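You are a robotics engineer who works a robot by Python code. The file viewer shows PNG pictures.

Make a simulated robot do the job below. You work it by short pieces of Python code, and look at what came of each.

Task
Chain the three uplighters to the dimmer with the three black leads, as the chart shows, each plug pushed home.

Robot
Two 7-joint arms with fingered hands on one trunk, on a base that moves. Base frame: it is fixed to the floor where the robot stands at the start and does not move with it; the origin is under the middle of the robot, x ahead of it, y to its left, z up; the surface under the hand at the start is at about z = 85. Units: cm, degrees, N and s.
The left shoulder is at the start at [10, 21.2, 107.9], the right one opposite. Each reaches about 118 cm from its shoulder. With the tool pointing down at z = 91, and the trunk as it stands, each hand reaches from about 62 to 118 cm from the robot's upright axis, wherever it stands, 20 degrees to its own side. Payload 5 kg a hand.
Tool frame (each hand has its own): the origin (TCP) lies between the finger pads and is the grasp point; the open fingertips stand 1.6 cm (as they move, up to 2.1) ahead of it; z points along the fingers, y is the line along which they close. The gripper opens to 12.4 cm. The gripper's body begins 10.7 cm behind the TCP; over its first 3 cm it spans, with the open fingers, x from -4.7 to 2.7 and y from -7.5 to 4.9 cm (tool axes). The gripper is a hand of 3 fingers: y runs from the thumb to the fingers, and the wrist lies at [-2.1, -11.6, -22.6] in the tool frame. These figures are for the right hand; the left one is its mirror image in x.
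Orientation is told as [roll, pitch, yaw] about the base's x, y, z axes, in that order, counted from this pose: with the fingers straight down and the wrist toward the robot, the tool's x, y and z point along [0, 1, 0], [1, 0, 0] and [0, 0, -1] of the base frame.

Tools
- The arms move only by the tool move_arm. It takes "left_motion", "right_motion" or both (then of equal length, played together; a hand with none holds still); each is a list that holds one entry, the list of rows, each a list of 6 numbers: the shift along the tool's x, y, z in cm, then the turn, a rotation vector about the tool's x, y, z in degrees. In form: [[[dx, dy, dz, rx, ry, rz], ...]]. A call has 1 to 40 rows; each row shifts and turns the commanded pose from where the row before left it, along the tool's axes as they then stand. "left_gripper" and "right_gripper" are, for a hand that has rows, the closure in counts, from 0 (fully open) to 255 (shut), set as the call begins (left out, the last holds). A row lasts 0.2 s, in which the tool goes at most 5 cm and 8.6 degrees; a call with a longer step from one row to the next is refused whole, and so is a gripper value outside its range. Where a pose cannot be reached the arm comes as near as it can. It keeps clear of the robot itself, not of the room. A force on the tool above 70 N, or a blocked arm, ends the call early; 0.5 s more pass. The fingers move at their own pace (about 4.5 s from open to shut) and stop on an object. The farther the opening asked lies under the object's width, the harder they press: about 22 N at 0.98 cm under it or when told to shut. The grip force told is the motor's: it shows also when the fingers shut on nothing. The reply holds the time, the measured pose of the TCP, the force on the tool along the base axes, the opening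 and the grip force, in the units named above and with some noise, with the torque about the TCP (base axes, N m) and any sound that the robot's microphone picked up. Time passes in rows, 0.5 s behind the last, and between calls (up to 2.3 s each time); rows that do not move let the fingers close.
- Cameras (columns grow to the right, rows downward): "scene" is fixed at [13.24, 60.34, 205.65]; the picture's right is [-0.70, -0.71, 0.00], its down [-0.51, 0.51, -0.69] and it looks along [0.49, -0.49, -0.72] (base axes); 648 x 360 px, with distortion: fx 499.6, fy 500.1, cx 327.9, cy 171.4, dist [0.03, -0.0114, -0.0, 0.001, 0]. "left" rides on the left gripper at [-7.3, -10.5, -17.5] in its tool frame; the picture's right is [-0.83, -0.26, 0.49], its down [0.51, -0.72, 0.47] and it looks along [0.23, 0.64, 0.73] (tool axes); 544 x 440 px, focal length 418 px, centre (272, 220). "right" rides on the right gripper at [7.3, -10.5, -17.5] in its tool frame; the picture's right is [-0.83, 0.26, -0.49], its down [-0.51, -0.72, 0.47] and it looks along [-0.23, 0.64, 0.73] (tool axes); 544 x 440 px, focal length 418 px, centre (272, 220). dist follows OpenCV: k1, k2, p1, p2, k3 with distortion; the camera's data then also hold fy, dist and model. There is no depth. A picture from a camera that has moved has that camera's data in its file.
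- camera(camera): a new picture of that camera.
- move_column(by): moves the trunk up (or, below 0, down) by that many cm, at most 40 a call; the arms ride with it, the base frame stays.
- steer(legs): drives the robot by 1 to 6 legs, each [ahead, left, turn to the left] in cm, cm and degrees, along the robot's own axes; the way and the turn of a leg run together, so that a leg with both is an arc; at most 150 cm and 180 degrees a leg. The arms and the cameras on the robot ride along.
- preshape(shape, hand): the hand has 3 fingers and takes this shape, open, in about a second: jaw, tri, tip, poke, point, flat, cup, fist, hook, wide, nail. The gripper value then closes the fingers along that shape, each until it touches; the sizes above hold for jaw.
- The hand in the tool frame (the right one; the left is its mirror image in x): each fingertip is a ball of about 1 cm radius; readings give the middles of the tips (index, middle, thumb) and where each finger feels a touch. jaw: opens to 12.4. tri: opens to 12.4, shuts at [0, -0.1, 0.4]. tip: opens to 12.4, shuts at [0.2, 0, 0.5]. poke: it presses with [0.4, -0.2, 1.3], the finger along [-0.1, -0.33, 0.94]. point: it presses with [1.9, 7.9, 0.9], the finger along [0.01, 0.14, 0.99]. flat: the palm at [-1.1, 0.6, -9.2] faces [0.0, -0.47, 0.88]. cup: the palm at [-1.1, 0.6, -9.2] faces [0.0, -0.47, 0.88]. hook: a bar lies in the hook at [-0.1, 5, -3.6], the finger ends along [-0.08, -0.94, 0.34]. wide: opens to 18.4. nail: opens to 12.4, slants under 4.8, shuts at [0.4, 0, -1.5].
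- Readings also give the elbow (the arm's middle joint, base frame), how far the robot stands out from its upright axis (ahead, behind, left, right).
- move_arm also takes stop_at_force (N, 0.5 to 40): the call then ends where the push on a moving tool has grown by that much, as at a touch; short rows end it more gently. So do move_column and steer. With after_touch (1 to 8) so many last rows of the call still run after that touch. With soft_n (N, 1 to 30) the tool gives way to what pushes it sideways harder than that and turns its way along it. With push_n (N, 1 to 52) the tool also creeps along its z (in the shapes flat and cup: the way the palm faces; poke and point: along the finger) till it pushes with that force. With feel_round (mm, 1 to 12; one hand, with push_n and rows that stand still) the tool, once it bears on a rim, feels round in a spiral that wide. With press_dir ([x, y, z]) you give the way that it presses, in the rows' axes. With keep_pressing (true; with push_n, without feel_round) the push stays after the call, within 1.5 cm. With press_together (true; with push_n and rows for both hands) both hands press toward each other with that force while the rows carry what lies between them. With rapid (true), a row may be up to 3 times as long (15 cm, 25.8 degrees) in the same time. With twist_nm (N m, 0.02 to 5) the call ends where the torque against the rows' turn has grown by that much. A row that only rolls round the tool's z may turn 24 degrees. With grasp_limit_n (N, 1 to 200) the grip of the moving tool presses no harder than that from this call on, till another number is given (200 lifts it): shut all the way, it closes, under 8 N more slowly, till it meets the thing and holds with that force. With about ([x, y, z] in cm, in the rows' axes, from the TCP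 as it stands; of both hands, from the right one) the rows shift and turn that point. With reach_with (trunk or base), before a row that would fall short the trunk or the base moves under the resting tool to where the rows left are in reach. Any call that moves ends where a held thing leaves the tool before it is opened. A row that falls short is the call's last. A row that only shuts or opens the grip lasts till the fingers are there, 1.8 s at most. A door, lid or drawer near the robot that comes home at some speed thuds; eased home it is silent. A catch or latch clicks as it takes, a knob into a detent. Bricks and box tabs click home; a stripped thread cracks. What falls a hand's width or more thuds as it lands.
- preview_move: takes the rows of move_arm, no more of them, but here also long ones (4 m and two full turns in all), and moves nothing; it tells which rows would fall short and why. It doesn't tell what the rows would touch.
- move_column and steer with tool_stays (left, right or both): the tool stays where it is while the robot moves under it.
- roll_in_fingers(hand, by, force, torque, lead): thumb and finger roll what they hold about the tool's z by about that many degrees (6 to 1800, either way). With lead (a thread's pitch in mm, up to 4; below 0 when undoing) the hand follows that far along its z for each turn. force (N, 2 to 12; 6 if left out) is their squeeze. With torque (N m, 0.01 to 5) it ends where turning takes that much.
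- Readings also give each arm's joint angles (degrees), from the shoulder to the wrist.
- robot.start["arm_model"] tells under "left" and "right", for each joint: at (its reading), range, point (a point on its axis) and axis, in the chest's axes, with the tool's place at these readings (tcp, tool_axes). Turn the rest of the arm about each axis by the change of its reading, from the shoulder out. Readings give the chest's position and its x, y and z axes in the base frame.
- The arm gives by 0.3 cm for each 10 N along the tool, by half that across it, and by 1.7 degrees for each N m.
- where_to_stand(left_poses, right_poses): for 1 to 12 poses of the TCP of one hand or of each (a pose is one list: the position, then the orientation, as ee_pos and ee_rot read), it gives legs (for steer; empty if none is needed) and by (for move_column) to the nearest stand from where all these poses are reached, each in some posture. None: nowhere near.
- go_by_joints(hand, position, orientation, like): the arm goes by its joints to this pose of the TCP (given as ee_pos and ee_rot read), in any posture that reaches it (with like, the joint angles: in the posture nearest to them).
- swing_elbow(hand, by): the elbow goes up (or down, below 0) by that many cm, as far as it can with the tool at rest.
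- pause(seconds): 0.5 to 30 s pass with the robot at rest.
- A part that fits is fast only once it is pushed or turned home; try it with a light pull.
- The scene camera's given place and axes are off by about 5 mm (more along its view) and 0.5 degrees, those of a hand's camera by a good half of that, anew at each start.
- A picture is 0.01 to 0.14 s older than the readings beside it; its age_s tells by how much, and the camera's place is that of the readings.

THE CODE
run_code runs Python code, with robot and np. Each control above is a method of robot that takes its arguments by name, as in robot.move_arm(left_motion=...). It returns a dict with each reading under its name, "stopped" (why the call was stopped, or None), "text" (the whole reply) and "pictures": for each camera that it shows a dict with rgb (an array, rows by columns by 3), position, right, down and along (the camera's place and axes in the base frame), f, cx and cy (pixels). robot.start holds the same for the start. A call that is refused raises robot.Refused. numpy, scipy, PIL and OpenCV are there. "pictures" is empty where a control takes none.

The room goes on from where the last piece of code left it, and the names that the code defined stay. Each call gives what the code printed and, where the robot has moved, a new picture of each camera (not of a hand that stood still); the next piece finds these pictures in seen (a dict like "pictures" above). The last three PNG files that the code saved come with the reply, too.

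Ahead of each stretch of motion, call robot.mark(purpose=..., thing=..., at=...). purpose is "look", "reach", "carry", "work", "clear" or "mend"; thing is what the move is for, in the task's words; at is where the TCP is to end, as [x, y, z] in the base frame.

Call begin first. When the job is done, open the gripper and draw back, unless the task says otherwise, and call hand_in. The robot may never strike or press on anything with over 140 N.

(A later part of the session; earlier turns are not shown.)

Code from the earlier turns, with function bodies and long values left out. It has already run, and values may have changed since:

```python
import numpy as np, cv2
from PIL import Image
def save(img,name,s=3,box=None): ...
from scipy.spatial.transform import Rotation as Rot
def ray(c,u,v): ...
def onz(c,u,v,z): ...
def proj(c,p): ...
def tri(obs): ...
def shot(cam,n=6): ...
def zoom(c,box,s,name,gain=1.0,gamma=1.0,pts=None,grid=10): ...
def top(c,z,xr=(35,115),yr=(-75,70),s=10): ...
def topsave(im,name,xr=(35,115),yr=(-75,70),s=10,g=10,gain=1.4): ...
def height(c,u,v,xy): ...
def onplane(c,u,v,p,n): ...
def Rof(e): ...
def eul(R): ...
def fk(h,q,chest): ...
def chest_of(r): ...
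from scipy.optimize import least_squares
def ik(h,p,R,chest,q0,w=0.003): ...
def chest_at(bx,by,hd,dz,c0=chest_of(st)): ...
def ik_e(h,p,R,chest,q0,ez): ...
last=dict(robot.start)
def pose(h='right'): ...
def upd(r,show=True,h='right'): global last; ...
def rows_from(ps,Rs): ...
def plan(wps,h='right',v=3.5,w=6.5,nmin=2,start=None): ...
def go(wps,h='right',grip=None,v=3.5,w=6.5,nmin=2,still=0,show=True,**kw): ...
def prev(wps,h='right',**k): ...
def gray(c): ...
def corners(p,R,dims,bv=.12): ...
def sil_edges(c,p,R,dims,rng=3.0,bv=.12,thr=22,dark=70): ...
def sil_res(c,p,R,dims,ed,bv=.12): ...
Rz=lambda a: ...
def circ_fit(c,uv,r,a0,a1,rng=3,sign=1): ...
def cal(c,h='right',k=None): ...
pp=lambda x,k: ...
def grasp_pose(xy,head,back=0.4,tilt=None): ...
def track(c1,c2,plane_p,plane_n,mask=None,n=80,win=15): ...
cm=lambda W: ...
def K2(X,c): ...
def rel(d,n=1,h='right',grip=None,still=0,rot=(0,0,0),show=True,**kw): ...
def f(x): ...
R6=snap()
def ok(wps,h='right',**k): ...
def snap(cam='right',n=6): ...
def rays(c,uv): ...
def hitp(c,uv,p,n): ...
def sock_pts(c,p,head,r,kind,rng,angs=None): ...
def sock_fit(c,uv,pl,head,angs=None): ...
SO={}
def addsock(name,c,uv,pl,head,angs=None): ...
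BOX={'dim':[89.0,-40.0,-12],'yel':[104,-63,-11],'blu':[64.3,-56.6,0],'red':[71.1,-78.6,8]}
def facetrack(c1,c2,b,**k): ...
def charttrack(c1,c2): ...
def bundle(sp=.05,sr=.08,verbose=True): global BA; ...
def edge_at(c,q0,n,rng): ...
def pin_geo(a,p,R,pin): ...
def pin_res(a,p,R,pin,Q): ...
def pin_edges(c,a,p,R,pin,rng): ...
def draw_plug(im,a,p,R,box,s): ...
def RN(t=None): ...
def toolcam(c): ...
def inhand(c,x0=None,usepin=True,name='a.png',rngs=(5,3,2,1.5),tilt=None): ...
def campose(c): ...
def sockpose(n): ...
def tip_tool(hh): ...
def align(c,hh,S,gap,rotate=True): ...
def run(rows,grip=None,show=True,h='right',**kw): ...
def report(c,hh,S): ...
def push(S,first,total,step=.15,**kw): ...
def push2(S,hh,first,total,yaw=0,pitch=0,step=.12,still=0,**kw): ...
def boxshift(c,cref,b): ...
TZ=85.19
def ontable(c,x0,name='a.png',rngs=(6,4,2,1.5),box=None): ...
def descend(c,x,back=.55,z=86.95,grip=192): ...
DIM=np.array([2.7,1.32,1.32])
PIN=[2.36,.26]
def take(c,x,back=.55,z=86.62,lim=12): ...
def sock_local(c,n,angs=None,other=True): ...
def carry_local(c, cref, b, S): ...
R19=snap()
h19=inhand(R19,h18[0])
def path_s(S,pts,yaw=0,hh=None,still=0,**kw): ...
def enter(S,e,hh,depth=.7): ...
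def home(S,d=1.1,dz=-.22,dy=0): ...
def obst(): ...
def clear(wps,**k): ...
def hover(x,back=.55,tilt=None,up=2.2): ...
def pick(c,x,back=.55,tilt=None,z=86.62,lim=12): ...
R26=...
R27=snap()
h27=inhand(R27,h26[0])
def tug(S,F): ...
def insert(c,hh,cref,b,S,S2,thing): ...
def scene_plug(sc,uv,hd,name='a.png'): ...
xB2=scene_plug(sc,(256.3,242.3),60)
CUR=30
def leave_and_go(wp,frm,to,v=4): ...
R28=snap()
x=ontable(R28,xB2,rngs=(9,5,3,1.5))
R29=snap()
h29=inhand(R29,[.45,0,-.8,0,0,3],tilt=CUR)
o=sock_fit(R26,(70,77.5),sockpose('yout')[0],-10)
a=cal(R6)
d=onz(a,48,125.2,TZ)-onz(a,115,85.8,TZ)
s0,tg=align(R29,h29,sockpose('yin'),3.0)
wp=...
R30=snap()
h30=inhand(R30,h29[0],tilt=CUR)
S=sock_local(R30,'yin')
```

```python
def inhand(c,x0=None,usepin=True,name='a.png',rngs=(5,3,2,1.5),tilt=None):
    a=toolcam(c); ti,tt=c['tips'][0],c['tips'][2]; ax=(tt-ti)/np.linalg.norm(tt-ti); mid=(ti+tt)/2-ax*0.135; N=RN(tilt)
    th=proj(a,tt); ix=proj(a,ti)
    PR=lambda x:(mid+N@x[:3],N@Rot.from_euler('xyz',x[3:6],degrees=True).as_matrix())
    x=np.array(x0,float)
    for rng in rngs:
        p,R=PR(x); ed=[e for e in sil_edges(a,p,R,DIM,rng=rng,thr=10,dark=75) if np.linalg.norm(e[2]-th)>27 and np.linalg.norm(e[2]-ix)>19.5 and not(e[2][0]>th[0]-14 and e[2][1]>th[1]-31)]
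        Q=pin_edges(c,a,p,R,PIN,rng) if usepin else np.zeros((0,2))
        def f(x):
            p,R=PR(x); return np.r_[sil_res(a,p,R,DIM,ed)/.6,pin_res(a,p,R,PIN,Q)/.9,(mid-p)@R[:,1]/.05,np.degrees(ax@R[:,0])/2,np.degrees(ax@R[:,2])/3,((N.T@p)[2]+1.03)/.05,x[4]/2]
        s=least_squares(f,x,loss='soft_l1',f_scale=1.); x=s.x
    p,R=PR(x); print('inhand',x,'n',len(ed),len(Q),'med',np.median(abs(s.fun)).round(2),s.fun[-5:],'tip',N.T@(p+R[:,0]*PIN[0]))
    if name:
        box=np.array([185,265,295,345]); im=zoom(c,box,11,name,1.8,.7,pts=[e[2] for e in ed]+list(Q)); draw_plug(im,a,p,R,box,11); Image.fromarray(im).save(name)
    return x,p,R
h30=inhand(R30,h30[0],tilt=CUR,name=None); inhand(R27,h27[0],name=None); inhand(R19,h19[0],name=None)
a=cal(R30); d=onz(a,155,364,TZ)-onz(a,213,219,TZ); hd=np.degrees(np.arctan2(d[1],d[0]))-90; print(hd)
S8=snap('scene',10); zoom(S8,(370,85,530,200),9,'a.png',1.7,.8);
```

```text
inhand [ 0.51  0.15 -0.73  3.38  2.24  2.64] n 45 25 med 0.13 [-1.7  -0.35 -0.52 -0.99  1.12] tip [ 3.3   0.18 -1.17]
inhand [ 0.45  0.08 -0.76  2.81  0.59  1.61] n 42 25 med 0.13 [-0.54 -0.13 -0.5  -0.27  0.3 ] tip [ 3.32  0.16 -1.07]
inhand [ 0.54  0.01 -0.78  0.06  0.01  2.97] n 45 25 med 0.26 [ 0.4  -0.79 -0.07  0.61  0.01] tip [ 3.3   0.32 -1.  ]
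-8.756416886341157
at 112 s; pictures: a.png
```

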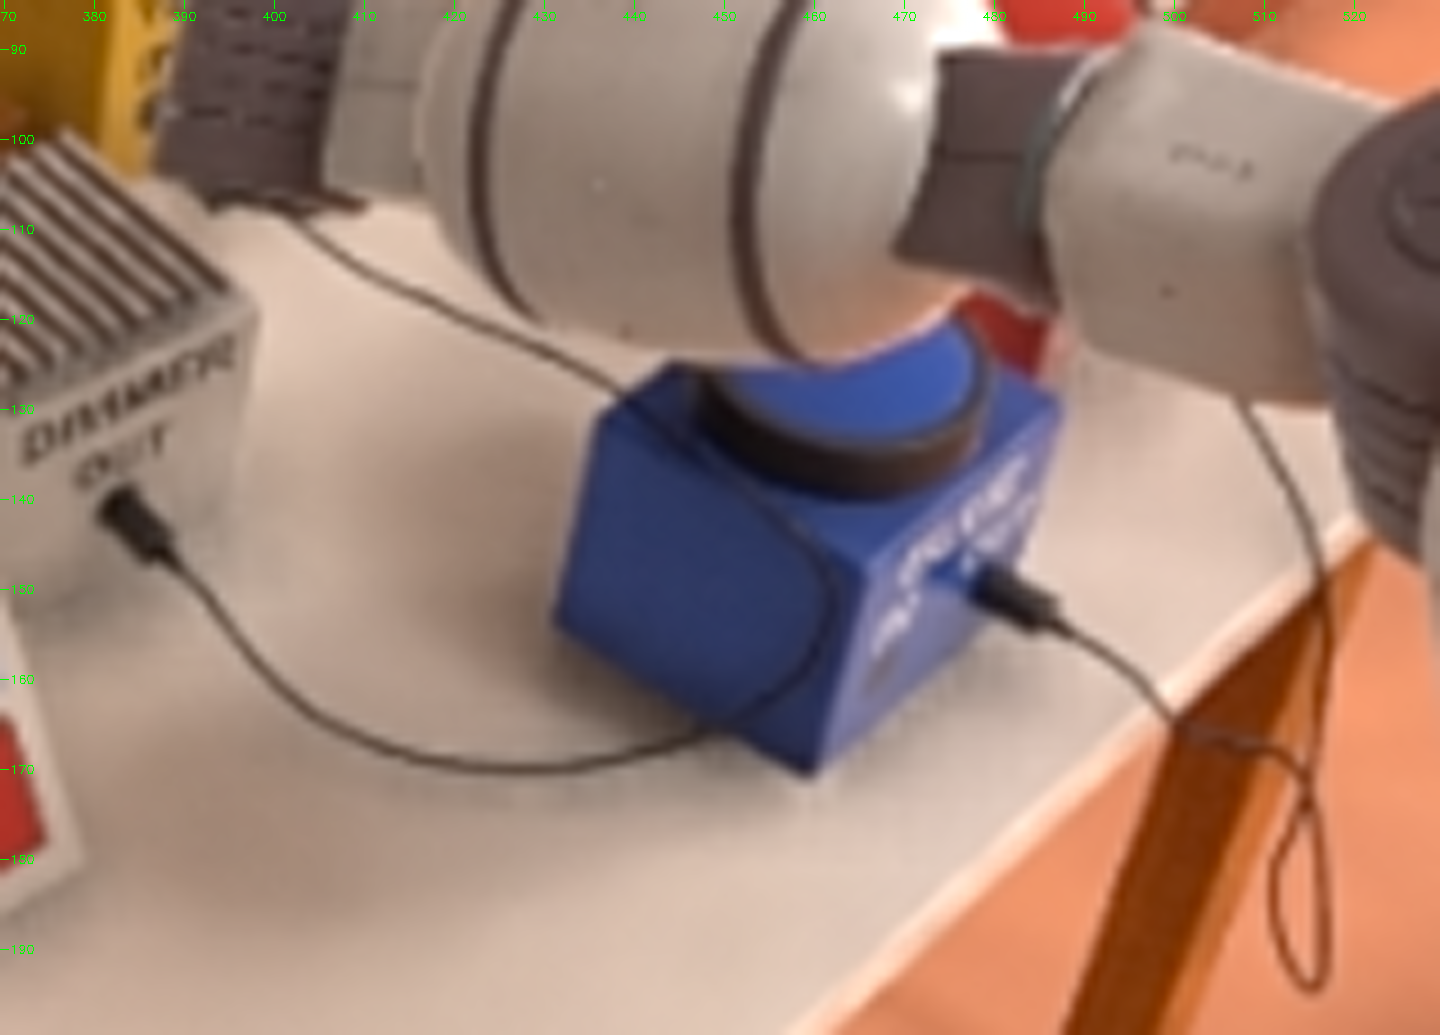

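```python
DEPTH=0
S=(onz(a,159.96,290.37,88.97),Rz(hd)); c_=S[0]-S[1][:,1]*3.3; BOX['yel']=[c_[0],c_[1],hd]
s0,tg=align(R30,h30,S,0.45); print(tg[0]-s0[0],eul(tg[1]))
run(plan([tg],start=s0,v=1.0)[0]+[[0.]*6])
R31=snap(); h31=inhand(R31,h30[0],tilt=CUR); S2=carry_local(R31,R30,'yel',S); e=report(R31,h31,S2)
if -.8<e[0]<-.15 and np.abs(e[1:]).max()<.25: res=insert(R31,h31,R30,'yel',S,S2,'plug into yellow IN')
```

```text
[ 2.38 -0.52  0.1 ] [  32.26   -0.49 -101.39]
t: 113.3 | right_ee_pos: [100.32, -58.95, 89.83] | right_ee_rot: [32.1, -0.3, -101.7] | right_ft_force: [-0.2, -0.3, -0.2] | right_wrist_torque: [0.01, 0.0, -0.01] | right_gripper_width: 0.84 | right_grasp_force: 5.7 | right_shape: tip | right_fingertips: [[0.27, 1.37, 0.4], [-1.24, -0.3, -6.99], [0.09, -1.7, 0.41]] | right_touch: [[0.25, 0.6, 0.5], -, [0.11, -0.81, 0.38]] | right_joint angles: [126.4, 53.9, -117.2, 62.1, -127.0, 64.8, -42.1] | right_elbow: [46.46, -45.22, 120.42] | right joints allow a turn about the tool's z of: [60.0, -60.0]
inhand [ 0.56  0.05 -0.77  1.97  2.55  1.5 ] n 51 25 med 0.15 [-0.24 -0.62 -1.29  0.11  1.28] tip [ 3.28  0.14 -1.13]
face shift [-0.03 -0.01 -0.11  0.07 -0.1   0.14] 29 0.26
tip rel socket (in,left,up) [-0.49 -0.12 -0.07] axis (left,up) deg [-1.56 -0.39]
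tip rel socket (in,left,up) [-0.49 -0.12 -0.07] axis (left,up) deg [-1.56 -0.39]
t: 115.4 | right_ee_pos: [101.37, -59.02, 90.01] | right_ee_rot: [32.1, -0.4, -103.0] | right_ft_force: [-5.9, 0.2, 1.1] | right_mean force: [-5.11, -0.1, 0.88] | right_wrist_torque: [-0.03, 0.04, -0.07] | right_gripper_width: 0.75 | right_grasp_force: 16.9 | right_shape: tip | right_fingertips: [[0.28, 1.28, 0.56], [-1.23, -0.33, -7.09], [0.1, -1.58, 0.24]] | right_touch: [[0.17, 0.56, 0.47], -, [0.14, -0.7, 0.45]] | right_joint angles: [125.7, 51.9, -116.7, 59.0, -126.0, 65.2, -42.5] | right_elbow: [47.84, -43.82, 120.34] | right joints allow a turn about the tool's z of: [50.0, -160.0]
   force (in,left,up) [-5.04 -0.88  0.88]
inhand [ 0.41  0.05 -0.76  2.04  2.62  4.73] n 34 0 med 0.2 [ 0.2  -0.87  0.54  0.13  1.31] tip [ 3.14  0.26 -1.13]
face shift [-0.01  0.1   0.03 -0.1  -0.03  0.09] 15 0.28
tip rel socket (in,left,up) [0.36 0.12 0.17] axis (left,up) deg [ 0.51 -0.63]
t: 117.5 | right_ee_pos: [102.06, -59.25, 90.0] | right_ee_rot: [31.8, -0.5, -103.3] | right_ft_force: [-15.7, 2.7, 1.8] | right_mean force: [-15.09, 2.74, 1.38] | right_wrist_torque: [-0.02, 0.03, -0.08] | right_gripper_width: 0.8 | right_grasp_force: 16.9 | right_shape: tip | right_fingertips: [[0.42, 1.27, 0.43], [-1.23, -0.33, -7.09], [-0.1, -1.49, 0.24]] | right_touch: [[0.29, 0.67, 0.51], -, [-0.02, -0.7, 0.29]] | right_joint angles: [124.8, 50.4, -116.3, 56.0, -125.0, 64.6, -43.7] | right_elbow: [48.87, -42.96, 120.28] | right joints allow a turn about the tool's z of: [40.0, -150.0] | heard: snap
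   force (in,left,up) [-15.33   0.41   1.38]
t: 118.8 | right_ee_pos: [101.88, -58.89, 89.87] | right_ee_rot: [32.1, -0.4, -103.1] | right_ft_force: [4.4, -2.4, -1.3] | right_mean force: [3.05, -2.67, -1.03] | right_wrist_torque: [-0.09, -0.01, -0.03] | right_gripper_width: 0.81 | right_grasp_force: 17.0 | right_shape: tip | right_fingertips: [[0.51, 1.34, 0.59], [-1.23, -0.33, -7.09], [0.21, -1.5, 0.4]] | right_touch: [[0.35, 0.7, 0.52], -, [0.21, -0.74, 0.37]] | right_joint angles: [125.3, 51.4, -116.4, 58.1, -126.0, 65.1, -42.7] | right_elbow: [48.37, -43.68, 120.48] | right joints allow a turn about the tool's z of: [50.0, -160.0]
   force (in,left,up) [ 3.42 -2.17 -1.03]
face shift [-0.04  0.27 -0.03  0.12  0.03  0.07] 10 0.44
at 119 s; pictures: scene, right, a.png, b.png, c.png
```

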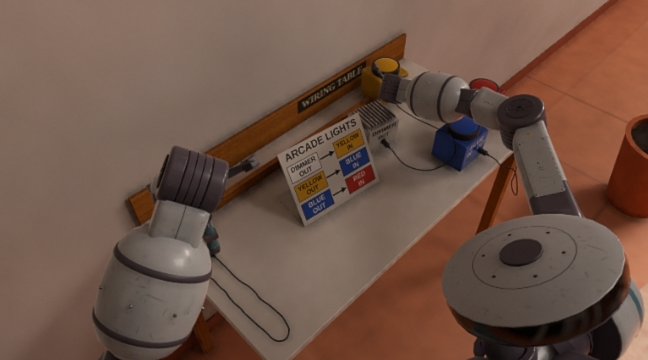

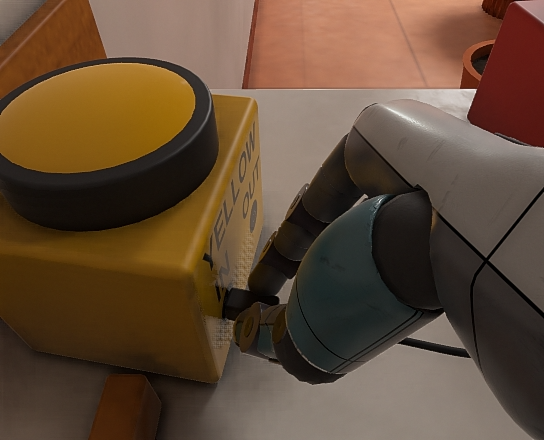

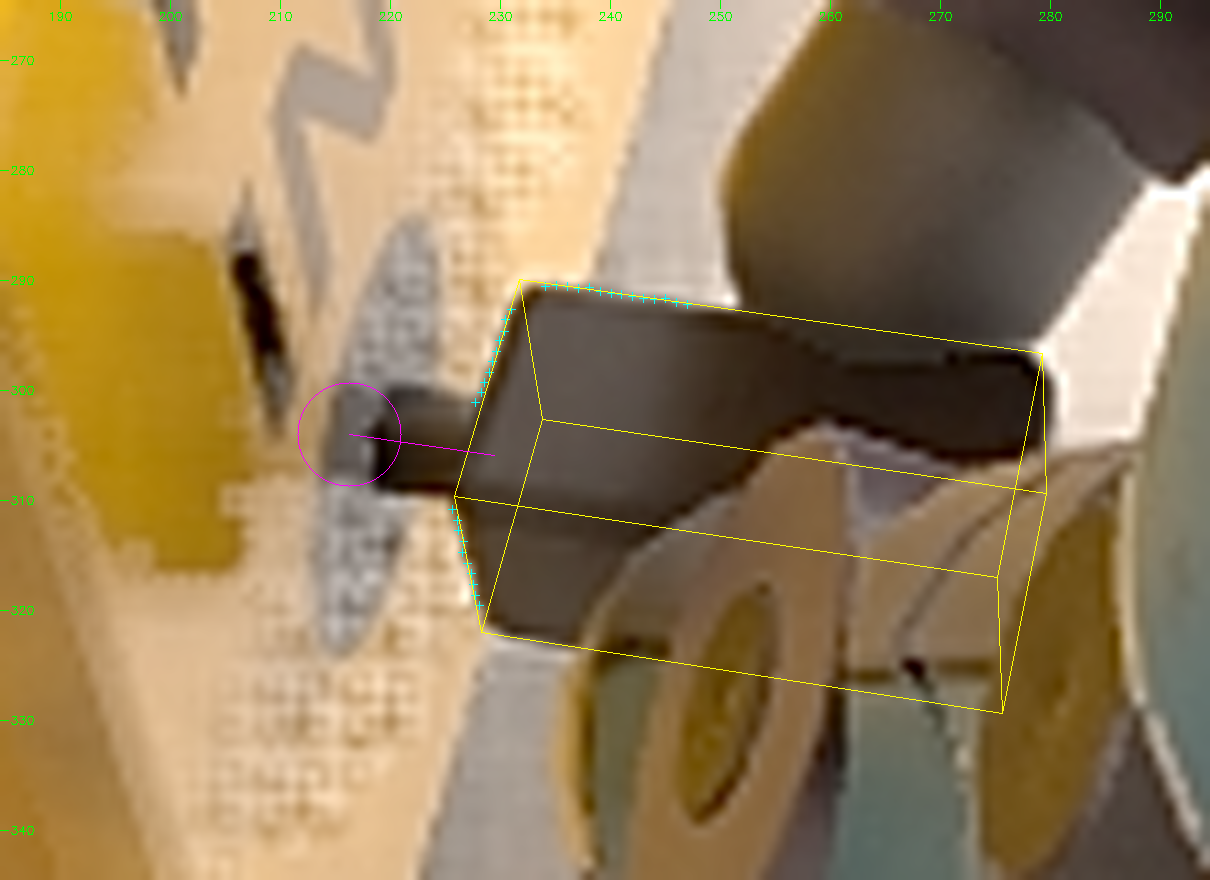

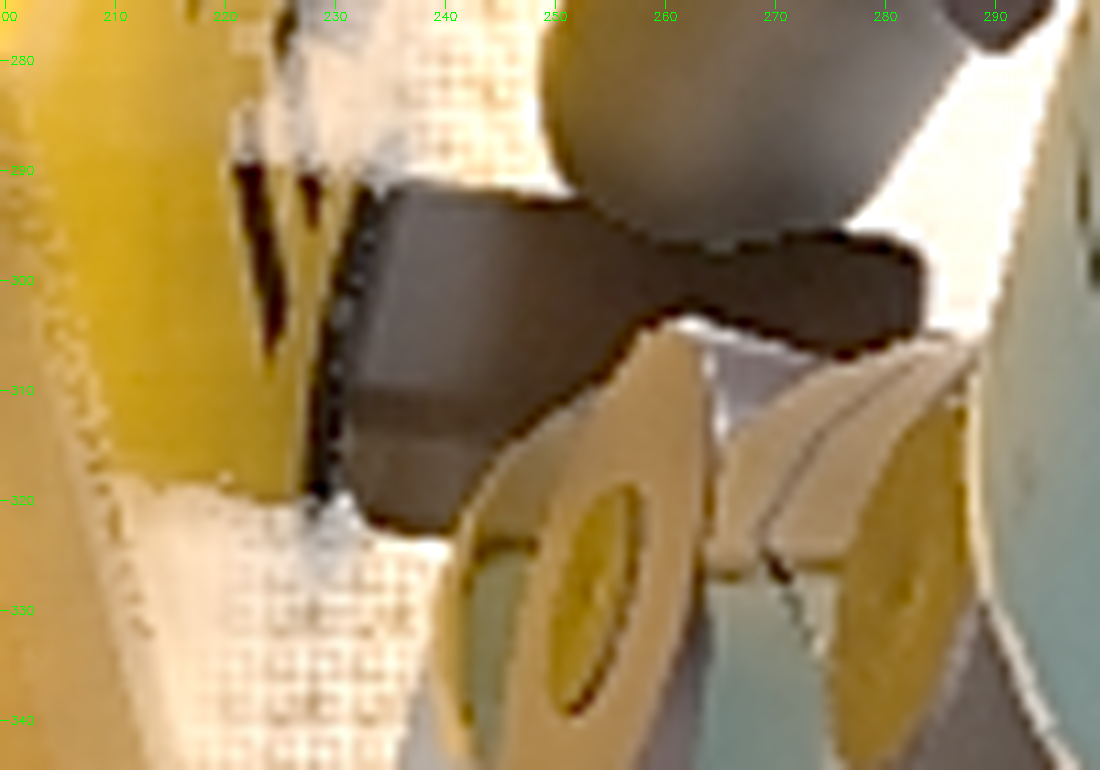

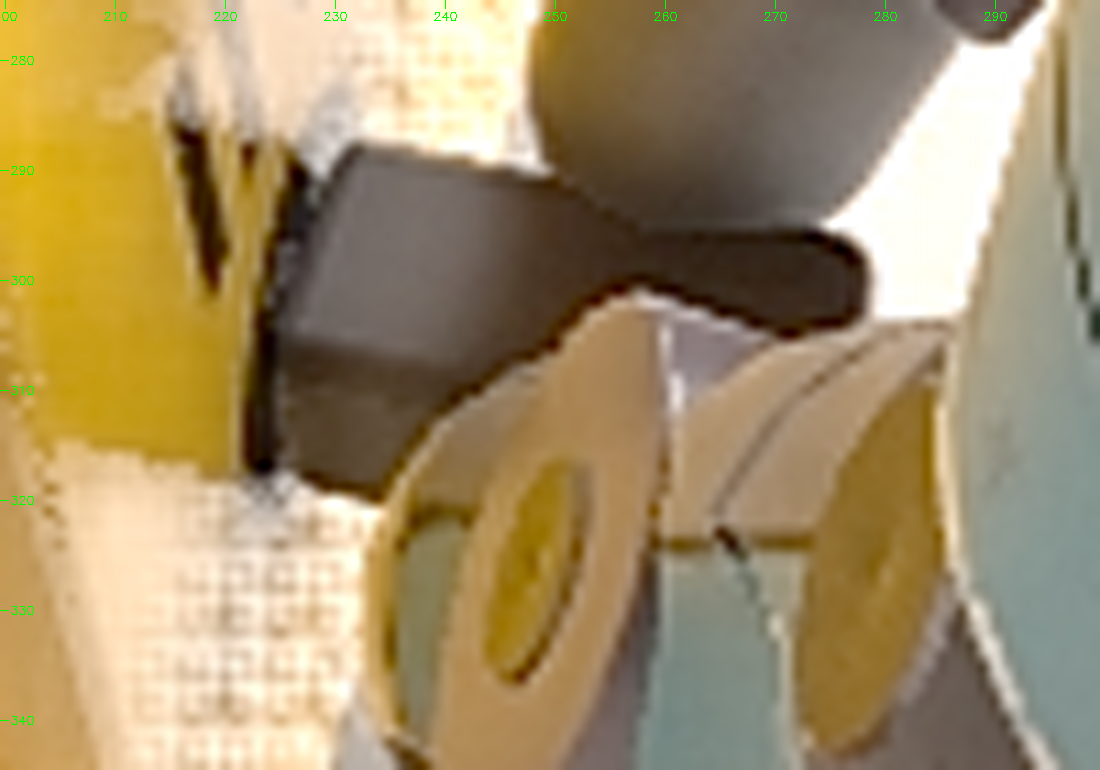

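```python
xA=ontable(R28,BA['plugs'][1],rngs=(7,4,2,1.5),name='b.png')
p,R=pose(); CUR=35
wp=[(p+[-1.2,0,4],None),([96,-58,103],[33,0,-100]),([83,-38,107],[35,0,-85]),([79,-2,103],[35,0,-74]),([87,23,95],[35,0,-82]),hover(xA)]
clear(wp)
if ok(wp,v=4):
    leave_and_go(wp,'plug in yellow IN','plug of the third black lead')
    R32=snap(); x=ontable(R32,xA,rngs=(9,5,3,1.5))
```

```text
on table [95.17 27.04  2.12] 100 0.48
clearance {'dim': (2.1, 0, 7), 'dimtop': (2.0, 0, 9), 'yel': (0.6, 0, 5), 'yeltop': (2.7, 1, 5)}
30 every row is in reach
3.1 [0.0, 0.2, 0.1] None
t: 128.0 | right_ee_pos: [94.14, 27.73, 89.24] | right_ee_rot: [35.2, -0.2, -88.1] | right_ft_force: [0.7, 0.3, 0.8] | right_wrist_torque: [0.0, 0.03, -0.02] | right_gripper_width: 3.1 | right_grasp_force: 0.0 | right_shape: tip | right_fingertips: [[0.12, 2.63, 0.51], [-1.15, -0.47, -5.73], [0.01, -2.72, 0.45]] | right_joint angles: [120.9, -4.8, -107.3, 69.5, -123.7, 103.1, -5.4] | right_elbow: [63.39, -0.65, 118.09] | right joints allow a turn about the tool's z of: [220.0, -100.0]
on table [95.43 27.27  2.54] 69 0.1
at 128 s; pictures: scene, right, b.png, a.png
```

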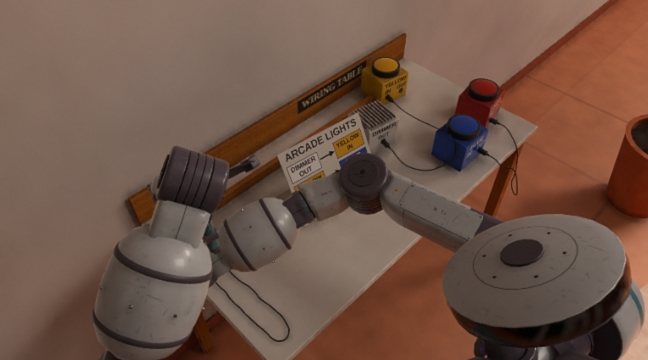

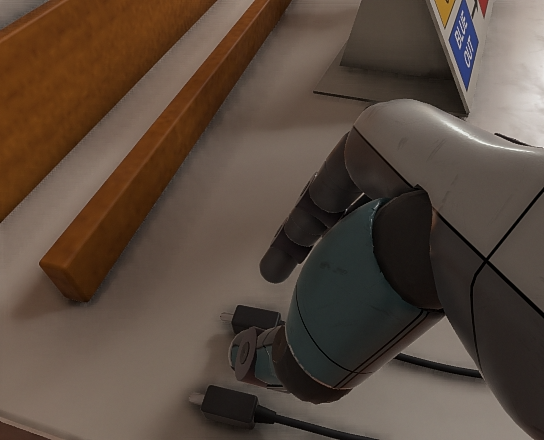

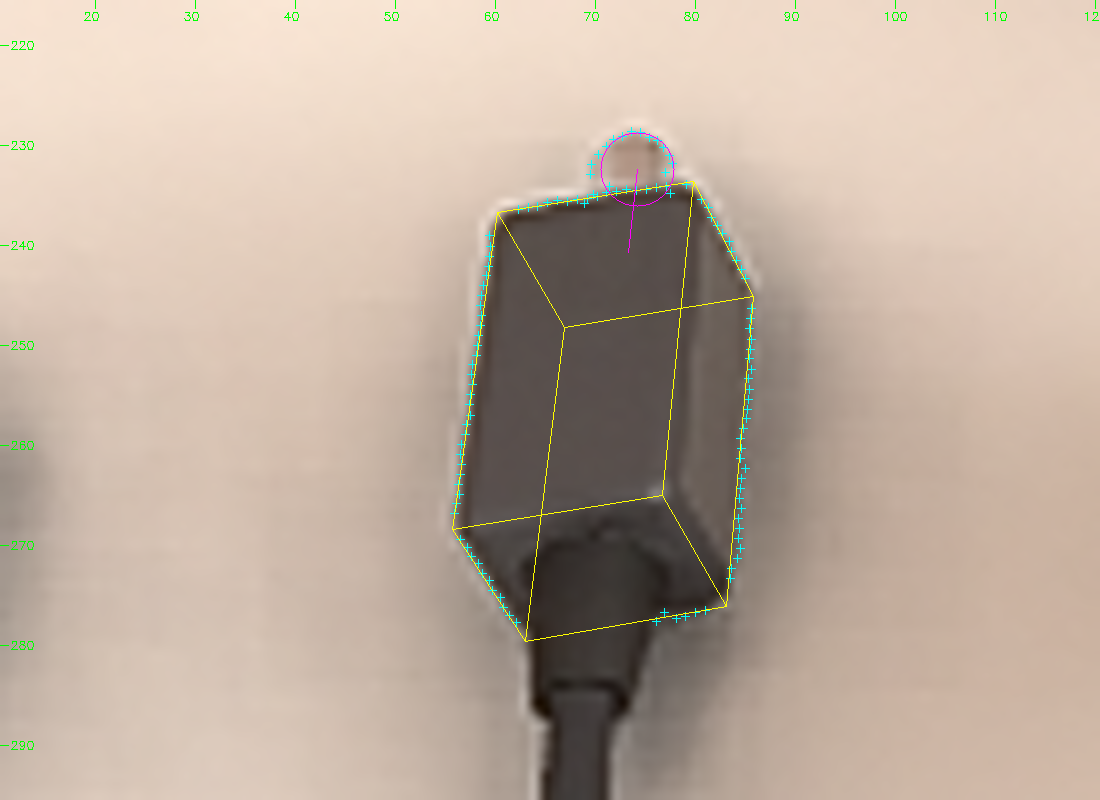

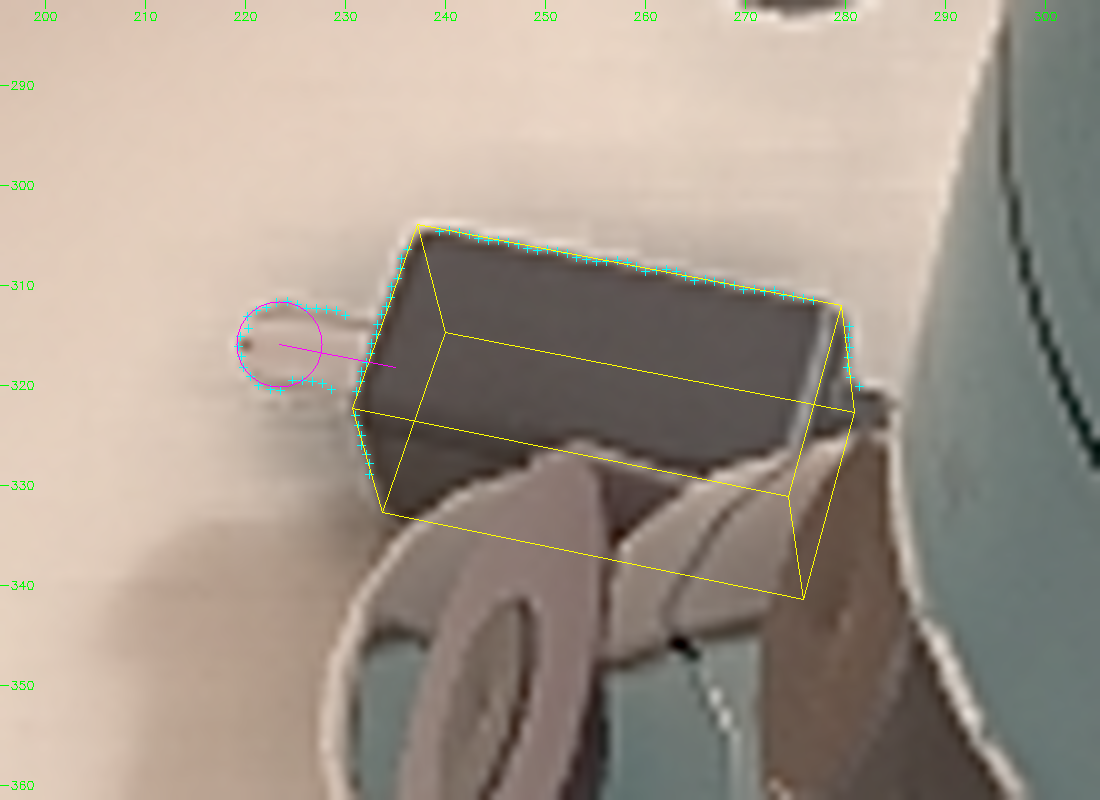

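```python
pick(R32,x)
robot.mark(purpose='carry',thing='plug of the third black lead to blue IN',at=[58,-53.4,90])
rel([-.8,0,2.8],4)
R33=snap(); h33=inhand(R33,[.45,0,-.8,0,0,3],tilt=CUR)
s0,tg=align(R33,h19,sockpose('bin'),3.0); print(tg[0],eul(tg[1]))
wp=[([84,22,96],[35,0,-80]),([72,1,97],[35,0,-66]),([65,-25,97],[35,0,-66]),([57,-45,95],[35,0,-80]),([56,-53,91.5],[35,0,-90]),tg]
clear(wp),ok(wp,v=3,w=5)
```

```text
t: 129.4 | right_ee_pos: [94.58, 27.23, 86.47] | right_ee_rot: [35.0, 0.2, -87.5] | right_ft_force: [0.2, -1.1, 3.5] | right_wrist_torque: [0.03, -0.02, 0.04] | right_gripper_width: 3.11 | right_grasp_force: 0.1 | right_shape: tip | right_fingertips: [[0.12, 2.63, 0.51], [-1.15, -0.47, -5.73], [0.17, -2.72, 0.33]] | right_touch: [[-0.64, 2.72, 1.47], -, [-0.71, -2.89, 1.46]] | right_joint angles: [114.2, -3.1, -100.7, 68.9, -133.3, 105.4, -8.8] | right_elbow: [62.8, -2.1, 113.29] | right joints allow a turn about the tool's z of: [220.0, -100.0]
t: 131.5 | right_ee_pos: [94.6, 27.28, 86.43] | right_ee_rot: [35.0, 0.3, -87.5] | right_ft_force: [-0.1, 0.5, 3.7] | right_mean force: [-0.16, 1.54, 3.37] | right_wrist_torque: [0.06, -0.01, -0.03] | right_gripper_width: 0.78 | right_grasp_force: 12.2 | right_shape: tip | right_fingertips: [[0.3, 1.24, 0.47], [-1.15, -0.37, -6.87], [0.12, -1.69, 0.34]] | right_touch: [[0.28, 0.52, 0.5], -, [0.08, -1.13, 0.6]] | right_joint angles: [114.1, -3.1, -100.7, 68.9, -133.3, 105.3, -8.7] | right_elbow: [62.8, -2.1, 113.29] | right joints allow a turn about the tool's z of: [220.0, -100.0]
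t: 132.7 | right_ee_pos: [93.62, 27.25, 89.32] | right_ee_rot: [34.9, 0.3, -87.3] | right_ft_force: [-0.2, -0.5, -0.7] | right_wrist_torque: [-0.02, 0.02, 0.0] | right_gripper_width: 0.58 | right_grasp_force: 5.2 | right_shape: tip | right_fingertips: [[0.29, 1.13, 0.59], [-1.16, -0.32, -6.97], [0.01, -1.87, 0.44]] | right_touch: [[0.2, 0.5, 0.57], -, [0.07, -0.91, 0.48]] | right_joint angles: [116.0, -2.3, -99.7, 71.8, -132.0, 107.5, -8.6] | right_elbow: [63.47, -2.88, 114.73] | right joints allow a turn about the tool's z of: [220.0, -100.0]
inhand [ 0.37 -0.03 -0.59 -1.75  0.45  4.8 ] n 46 25 med 0.14 [ 0.91 -0.6   0.34  2.08  0.22] tip [ 3.15  0.4  -0.94]
[ 57.87 -53.56  89.86] [ 35.13   0.2  -92.43]
clearance {'blu': (4.6, 30, 5), 'blutop': (6.4, 30, 5)}
34 right hand would fall short: row 18, 19, 20, 21, 22, 23, 24, 25, 26, 27 (row 18: joint 4 at its end (1 is at the shoulder); short by 3.1 cm and 0.0 degrees; another posture of the arm reaches the last pose; with reach_with the robot looks for a place from which the rows are in reach)
at 133 s; pictures: scene, right, a.png
```

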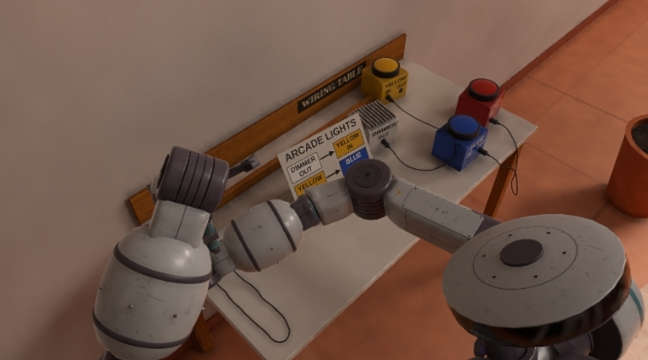

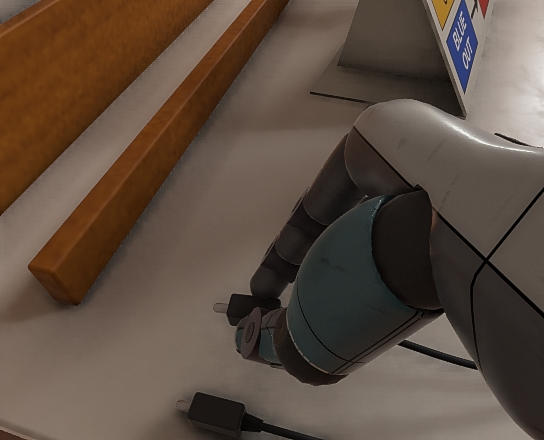

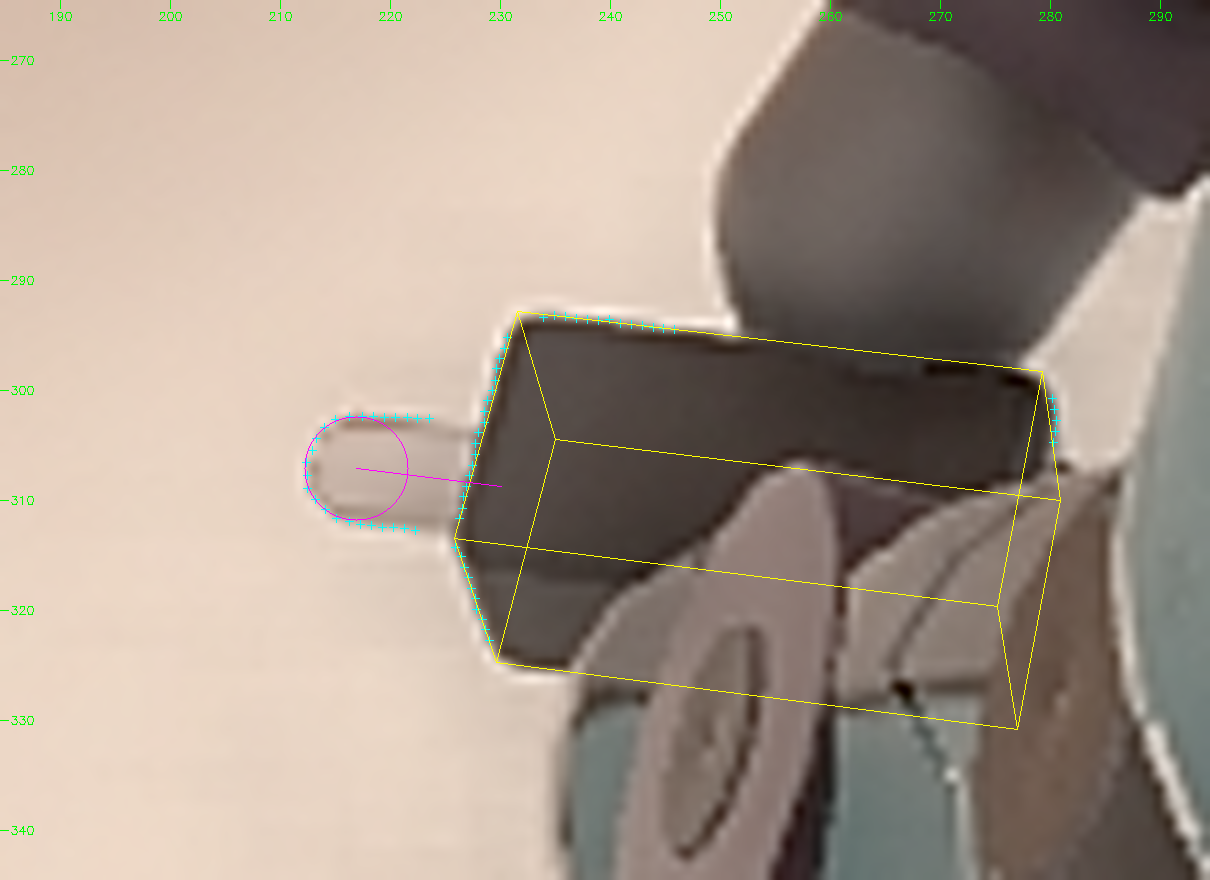

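```python
wp=[([84,22,96],[35,0,-80]),([74,1,97],[35,0,-64]),([69.5,-25,97],[35,0,-58]),([62.5,-41,95],[35,0,-64]),([57.5,-51,92],[35,0,-78]),tg]
_,P_,R_=plan(wp,v=3,w=5); sh=fk('right',last['right_joint angles'],chest_of(last))[2][1]
print(np.array([np.linalg.norm(p+R@[-2.1,-11.6,-22.6]-sh) for p,R in zip(P_,R_)]).round(0))
if clear(wp)>2.5 and ok(wp,v=3,w=5):
    go(wp,v=3,w=5,still=1)
    R34=snap(); h34=inhand(R34,h33[0],tilt=CUR); S=sock_local(R34,'bin',other=False); report(R34,h34,S)
    zoom(R34,(100,170,300,440),5,'b.png',1.8,.7);
```

```text
[79. 77. 75. 71. 68. 65. 62. 59. 56. 52. 49. 46. 44. 42. 40. 39. 38. 38. 37. 37. 38. 38. 38. 39. 39. 39. 40. 40. 41. 42. 43. 43. 44. 44. 45. 45.]
clearance {'blu': (2.4, 25, 1), 'blutop': (3.7, 25, 1)}
at 133 s; pictures: none, as the robot has not moved
```

```python
wp=[([84,22,96],[35,0,-80]),([74,1,97],[35,0,-64]),([69.5,-25,97],[35,0,-58]),([60.8,-41,95],[35,0,-63]),([56.5,-50,92],[35,0,-78]),tg]
if clear(wp)>2.5 and ok(wp,v=3,w=5):
    go(wp,v=3,w=5,still=1)
    R34=snap(); h34=inhand(R34,h33[0],tilt=CUR); S=sock_local(R34,'bin',other=False); report(R34,h34,S)
    zoom(R34,(100,170,300,440),5,'b.png',1.8,.7);
```

```text
clearance {'blu': (3.7, 25, 1), 'blutop': (5.1, 25, 1)}
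35 every row is in reach
t: 140.2 | right_ee_pos: [57.75, -53.5, 90.12] | right_ee_rot: [35.3, 0.1, -92.9] | right_ft_force: [-0.2, 0.0, -0.4] | right_wrist_torque: [0.02, -0.02, 0.02] | right_gripper_width: 0.86 | right_grasp_force: 5.2 | right_shape: tip | right_fingertips: [[0.28, 1.24, 0.46], [-1.23, -0.25, -6.98], [0.18, -1.86, 0.32]] | right_touch: [[0.35, 0.52, 0.5], -, [0.2, -0.92, 0.41]] | right_joint angles: [142.4, 114.2, -122.9, 131.3, -154.1, 76.5, -47.0] | right_elbow: [1.25, -53.15, 111.3] | right joints allow a turn about the tool's z of: [260.0, -20.0]
inhand [ 0.47 -0.   -0.76  1.86 -0.77  1.53] n 45 25 med 0.26 [ 0.84 -0.72 -0.26  1.63 -0.39] tip [ 3.25  0.23 -0.92]
{'edge': (array([ 64.16, -53.38,  88.82]), np.float64(1.11), array([162.1 , 300.95]), np.float64(0.005)), 'ring': (array([ 64.16, -53.43,  88.74]), np.float64(0.358), array([162.78, 301.06]), np.float64(0.007))}
socket model [ 64.16 -53.33  88.91] 0.4554100457380004 local [ 64.09 -53.31  88.96   0.54] 0.22
tip rel socket (in,left,up) [-2.97 -0.17  0.25] axis (left,up) deg [-1.77  1.11]
at 140 s; pictures: scene, right, a.png, b.png
```

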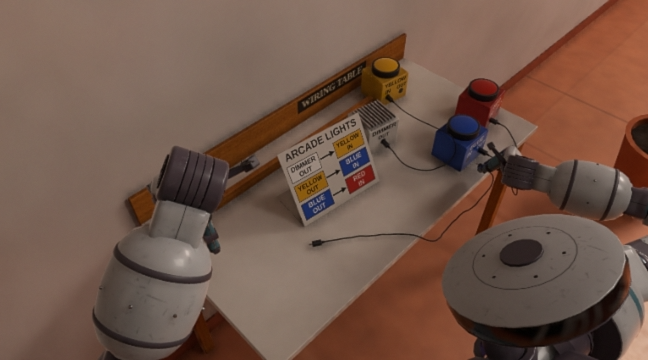

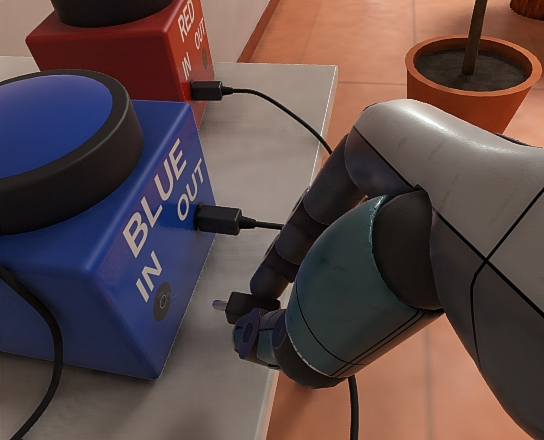

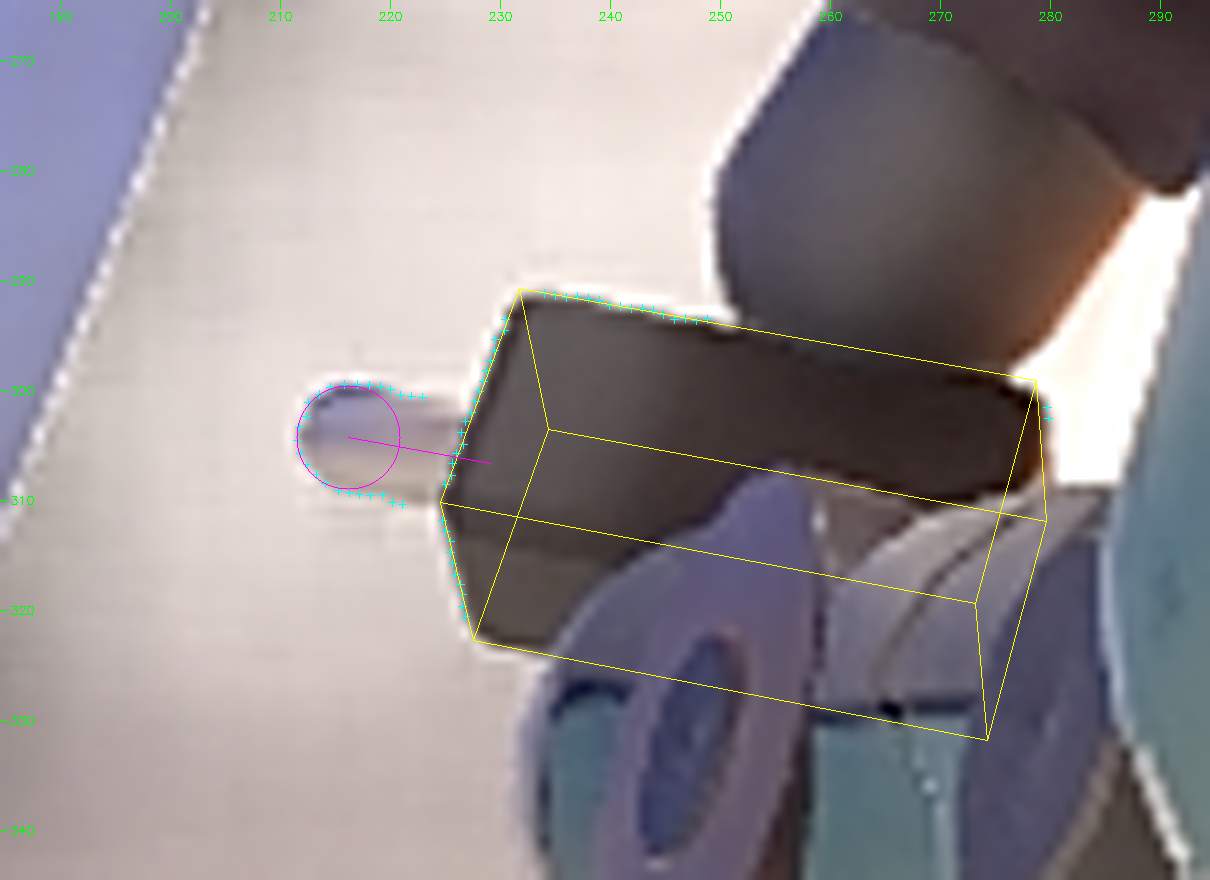

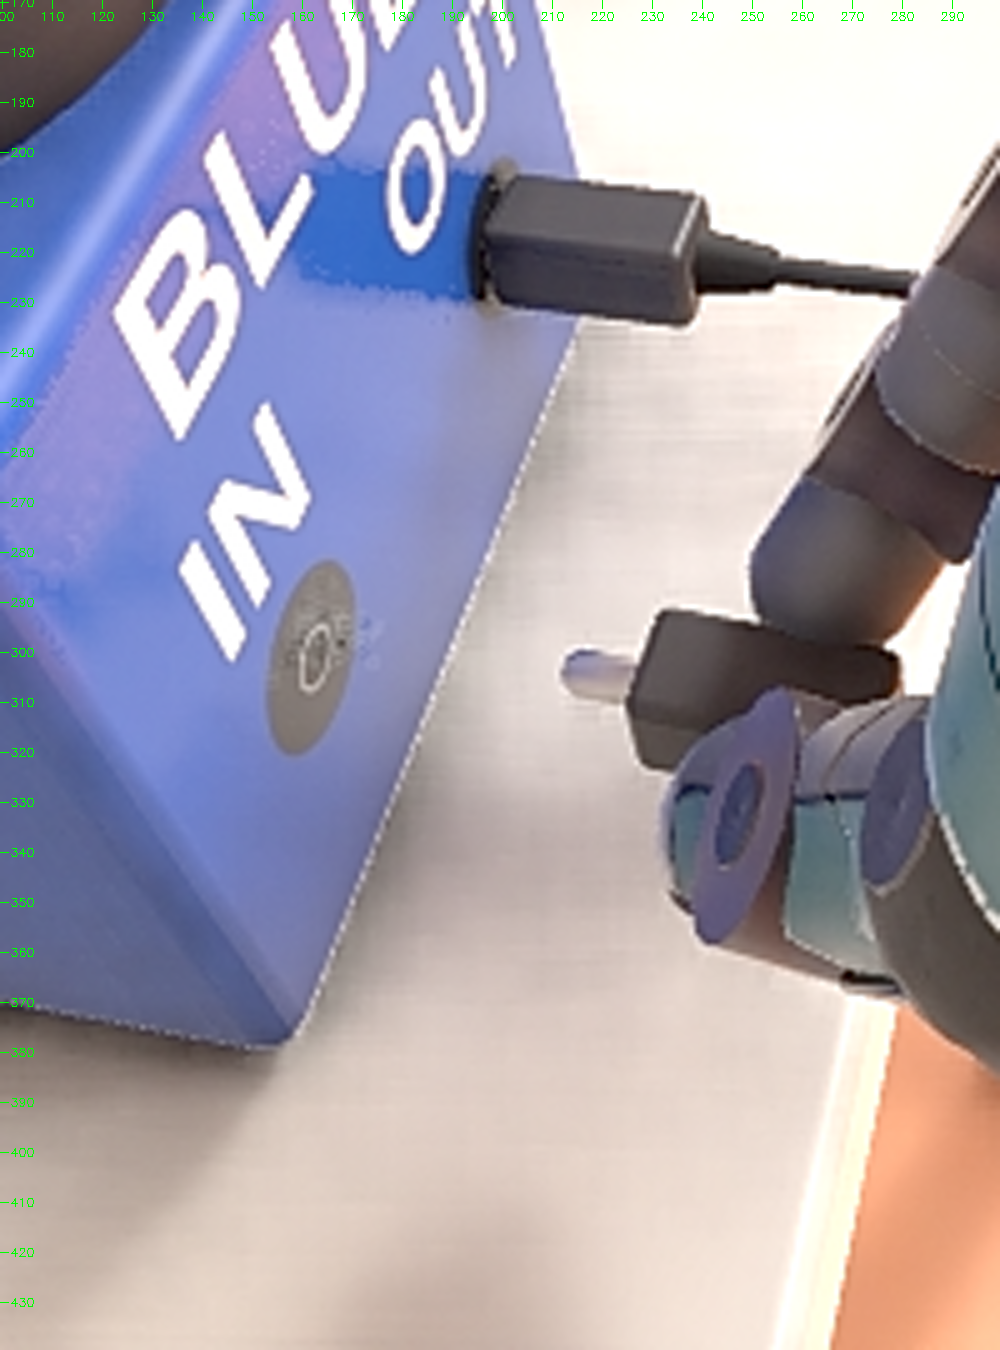

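```python
s0,tg=align(R34,h34,S,0.45); print(tg[0]-s0[0],eul(tg[1]))
run(plan([tg],start=s0,v=1.0)[0]+[[0.]*6])
R35=snap(); h35=inhand(R35,h34[0],tilt=CUR); S2=carry_local(R35,R34,'blu',S); e=report(R35,h35,S2)
if -.8<e[0]<-.15 and np.abs(e[1:]).max()<.25: res=insert(R35,h35,R34,'blu',S,S2,'plug into blue IN')
```

```text
[ 2.54  0.09 -0.18] [ 34.22   0.15 -90.99]
t: 141.9 | right_ee_pos: [60.47, -53.25, 89.89] | right_ee_rot: [34.0, 0.1, -90.8] | right_ft_force: [0.0, 0.4, -0.5] | right_wrist_torque: [-0.05, 0.03, -0.05] | right_gripper_width: 0.87 | right_grasp_force: 5.2 | right_shape: tip | right_fingertips: [[0.28, 1.24, 0.46], [-1.17, -0.31, -7.03], [0.18, -1.86, 0.32]] | right_touch: [[0.33, 0.49, 0.53], -, [0.23, -0.88, 0.37]] | right_joint angles: [139.0, 109.6, -120.7, 128.7, -151.8, 75.0, -46.4] | right_elbow: [4.24, -54.34, 113.22] | right joints allow a turn about the tool's z of: [260.0, -180.0]
inhand [ 0.47 -0.01 -0.77  1.26 -0.78  1.69] n 45 25 med 0.28 [ 0.91 -0.65 -0.06  1.46 -0.39] tip [ 3.25  0.23 -0.92]
face shift [ 0.13 -0.09  0.04 -0.14 -0.11 -0.  ] 26 0.21
tip rel socket (in,left,up) [-0.49  0.09 -0.04] axis (left,up) deg [ 0.43 -0.18]
tip rel socket (in,left,up) [-0.49  0.09 -0.04] axis (left,up) deg [ 0.43 -0.18]
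t: 143.8 | right_ee_pos: [61.41, -53.36, 89.95] | right_ee_rot: [33.8, 0.0, -92.4] | right_ft_force: [-6.0, -0.1, 0.6] | right_mean force: [-4.82, -0.18, 0.57] | right_wrist_torque: [0.0, -0.01, 0.02] | right_gripper_width: 0.85 | right_grasp_force: 17.5 | right_shape: tip | right_fingertips: [[0.32, 1.11, 0.48], [-1.15, -0.28, -7.12], [0.03, -1.67, 0.47]] | right_touch: [[0.35, 0.52, 0.47], -, [0.21, -0.91, 0.42]] | right_joint angles: [138.9, 107.4, -120.9, 127.8, -151.4, 76.7, -44.0] | right_elbow: [5.75, -55.02, 113.76] | right joints allow a turn about the tool's z of: [260.0, -20.0]
   force (in,left,up) [-4.82 -0.13  0.57]
inhand [ 0.36 -0.03 -0.73 -2.94 -0.2   3.33] n 33 0 med 0.28 [ 0.28 -0.84 -0.1   0.38 -0.1 ] tip [ 3.15  0.25 -1.  ]
face shift [-0.02  0.09  0.14 -0.02 -0.03  0.02] 19 0.24
tip rel socket (in,left,up) [ 0.39 -0.05 -0.05] axis (left,up) deg [ 0.41 -0.9 ]
t: 145.7 | right_ee_pos: [62.18, -53.45, 89.77] | right_ee_rot: [33.7, 0.1, -92.6] | right_ft_force: [-13.4, 0.4, 0.9] | right_mean force: [-14.08, 0.67, 1.59] | right_wrist_torque: [0.02, 0.04, 0.02] | right_gripper_width: 0.84 | right_grasp_force: 16.8 | right_shape: tip | right_fingertips: [[0.32, 1.11, 0.48], [-1.15, -0.28, -7.12], [-0.02, -1.7, 0.42]] | right_touch: [[0.28, 0.48, 0.54], -, [0.04, -0.93, 0.28]] | right_joint angles: [138.6, 106.0, -121.0, 126.9, -151.1, 76.7, -43.2] | right_elbow: [6.77, -55.3, 114.02] | right joints allow a turn about the tool's z of: [360.0, -20.0] | heard: snap
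   force (in,left,up) [-14.07   0.8    1.59]
t: 147.1 | right_ee_pos: [61.81, -53.2, 89.81] | right_ee_rot: [33.9, 0.0, -92.3] | right_ft_force: [3.8, -0.7, -1.2] | right_mean force: [2.97, -0.65, -1.45] | right_wrist_torque: [-0.01, -0.04, 0.02] | right_gripper_width: 0.78 | right_grasp_force: 16.9 | right_shape: tip | right_fingertips: [[0.32, 1.11, 0.48], [-1.15, -0.28, -7.12], [0.37, -1.7, 0.42]] | right_touch: [[0.29, 0.46, 0.52], -, [0.35, -0.87, 0.45]] | right_joint angles: [139.8, 107.0, -121.8, 127.5, -151.6, 76.8, -44.0] | right_elbow: [6.03, -54.87, 113.65] | right joints allow a turn about the tool's z of: [260.0, -20.0]
   force (in,left,up) [ 2.96 -0.68 -1.45]
face shift [-0.13  0.01  0.03  0.03  0.02 -0.  ] 13 0.26
at 147 s; pictures: scene, right, a.png, b.png, c.png
```

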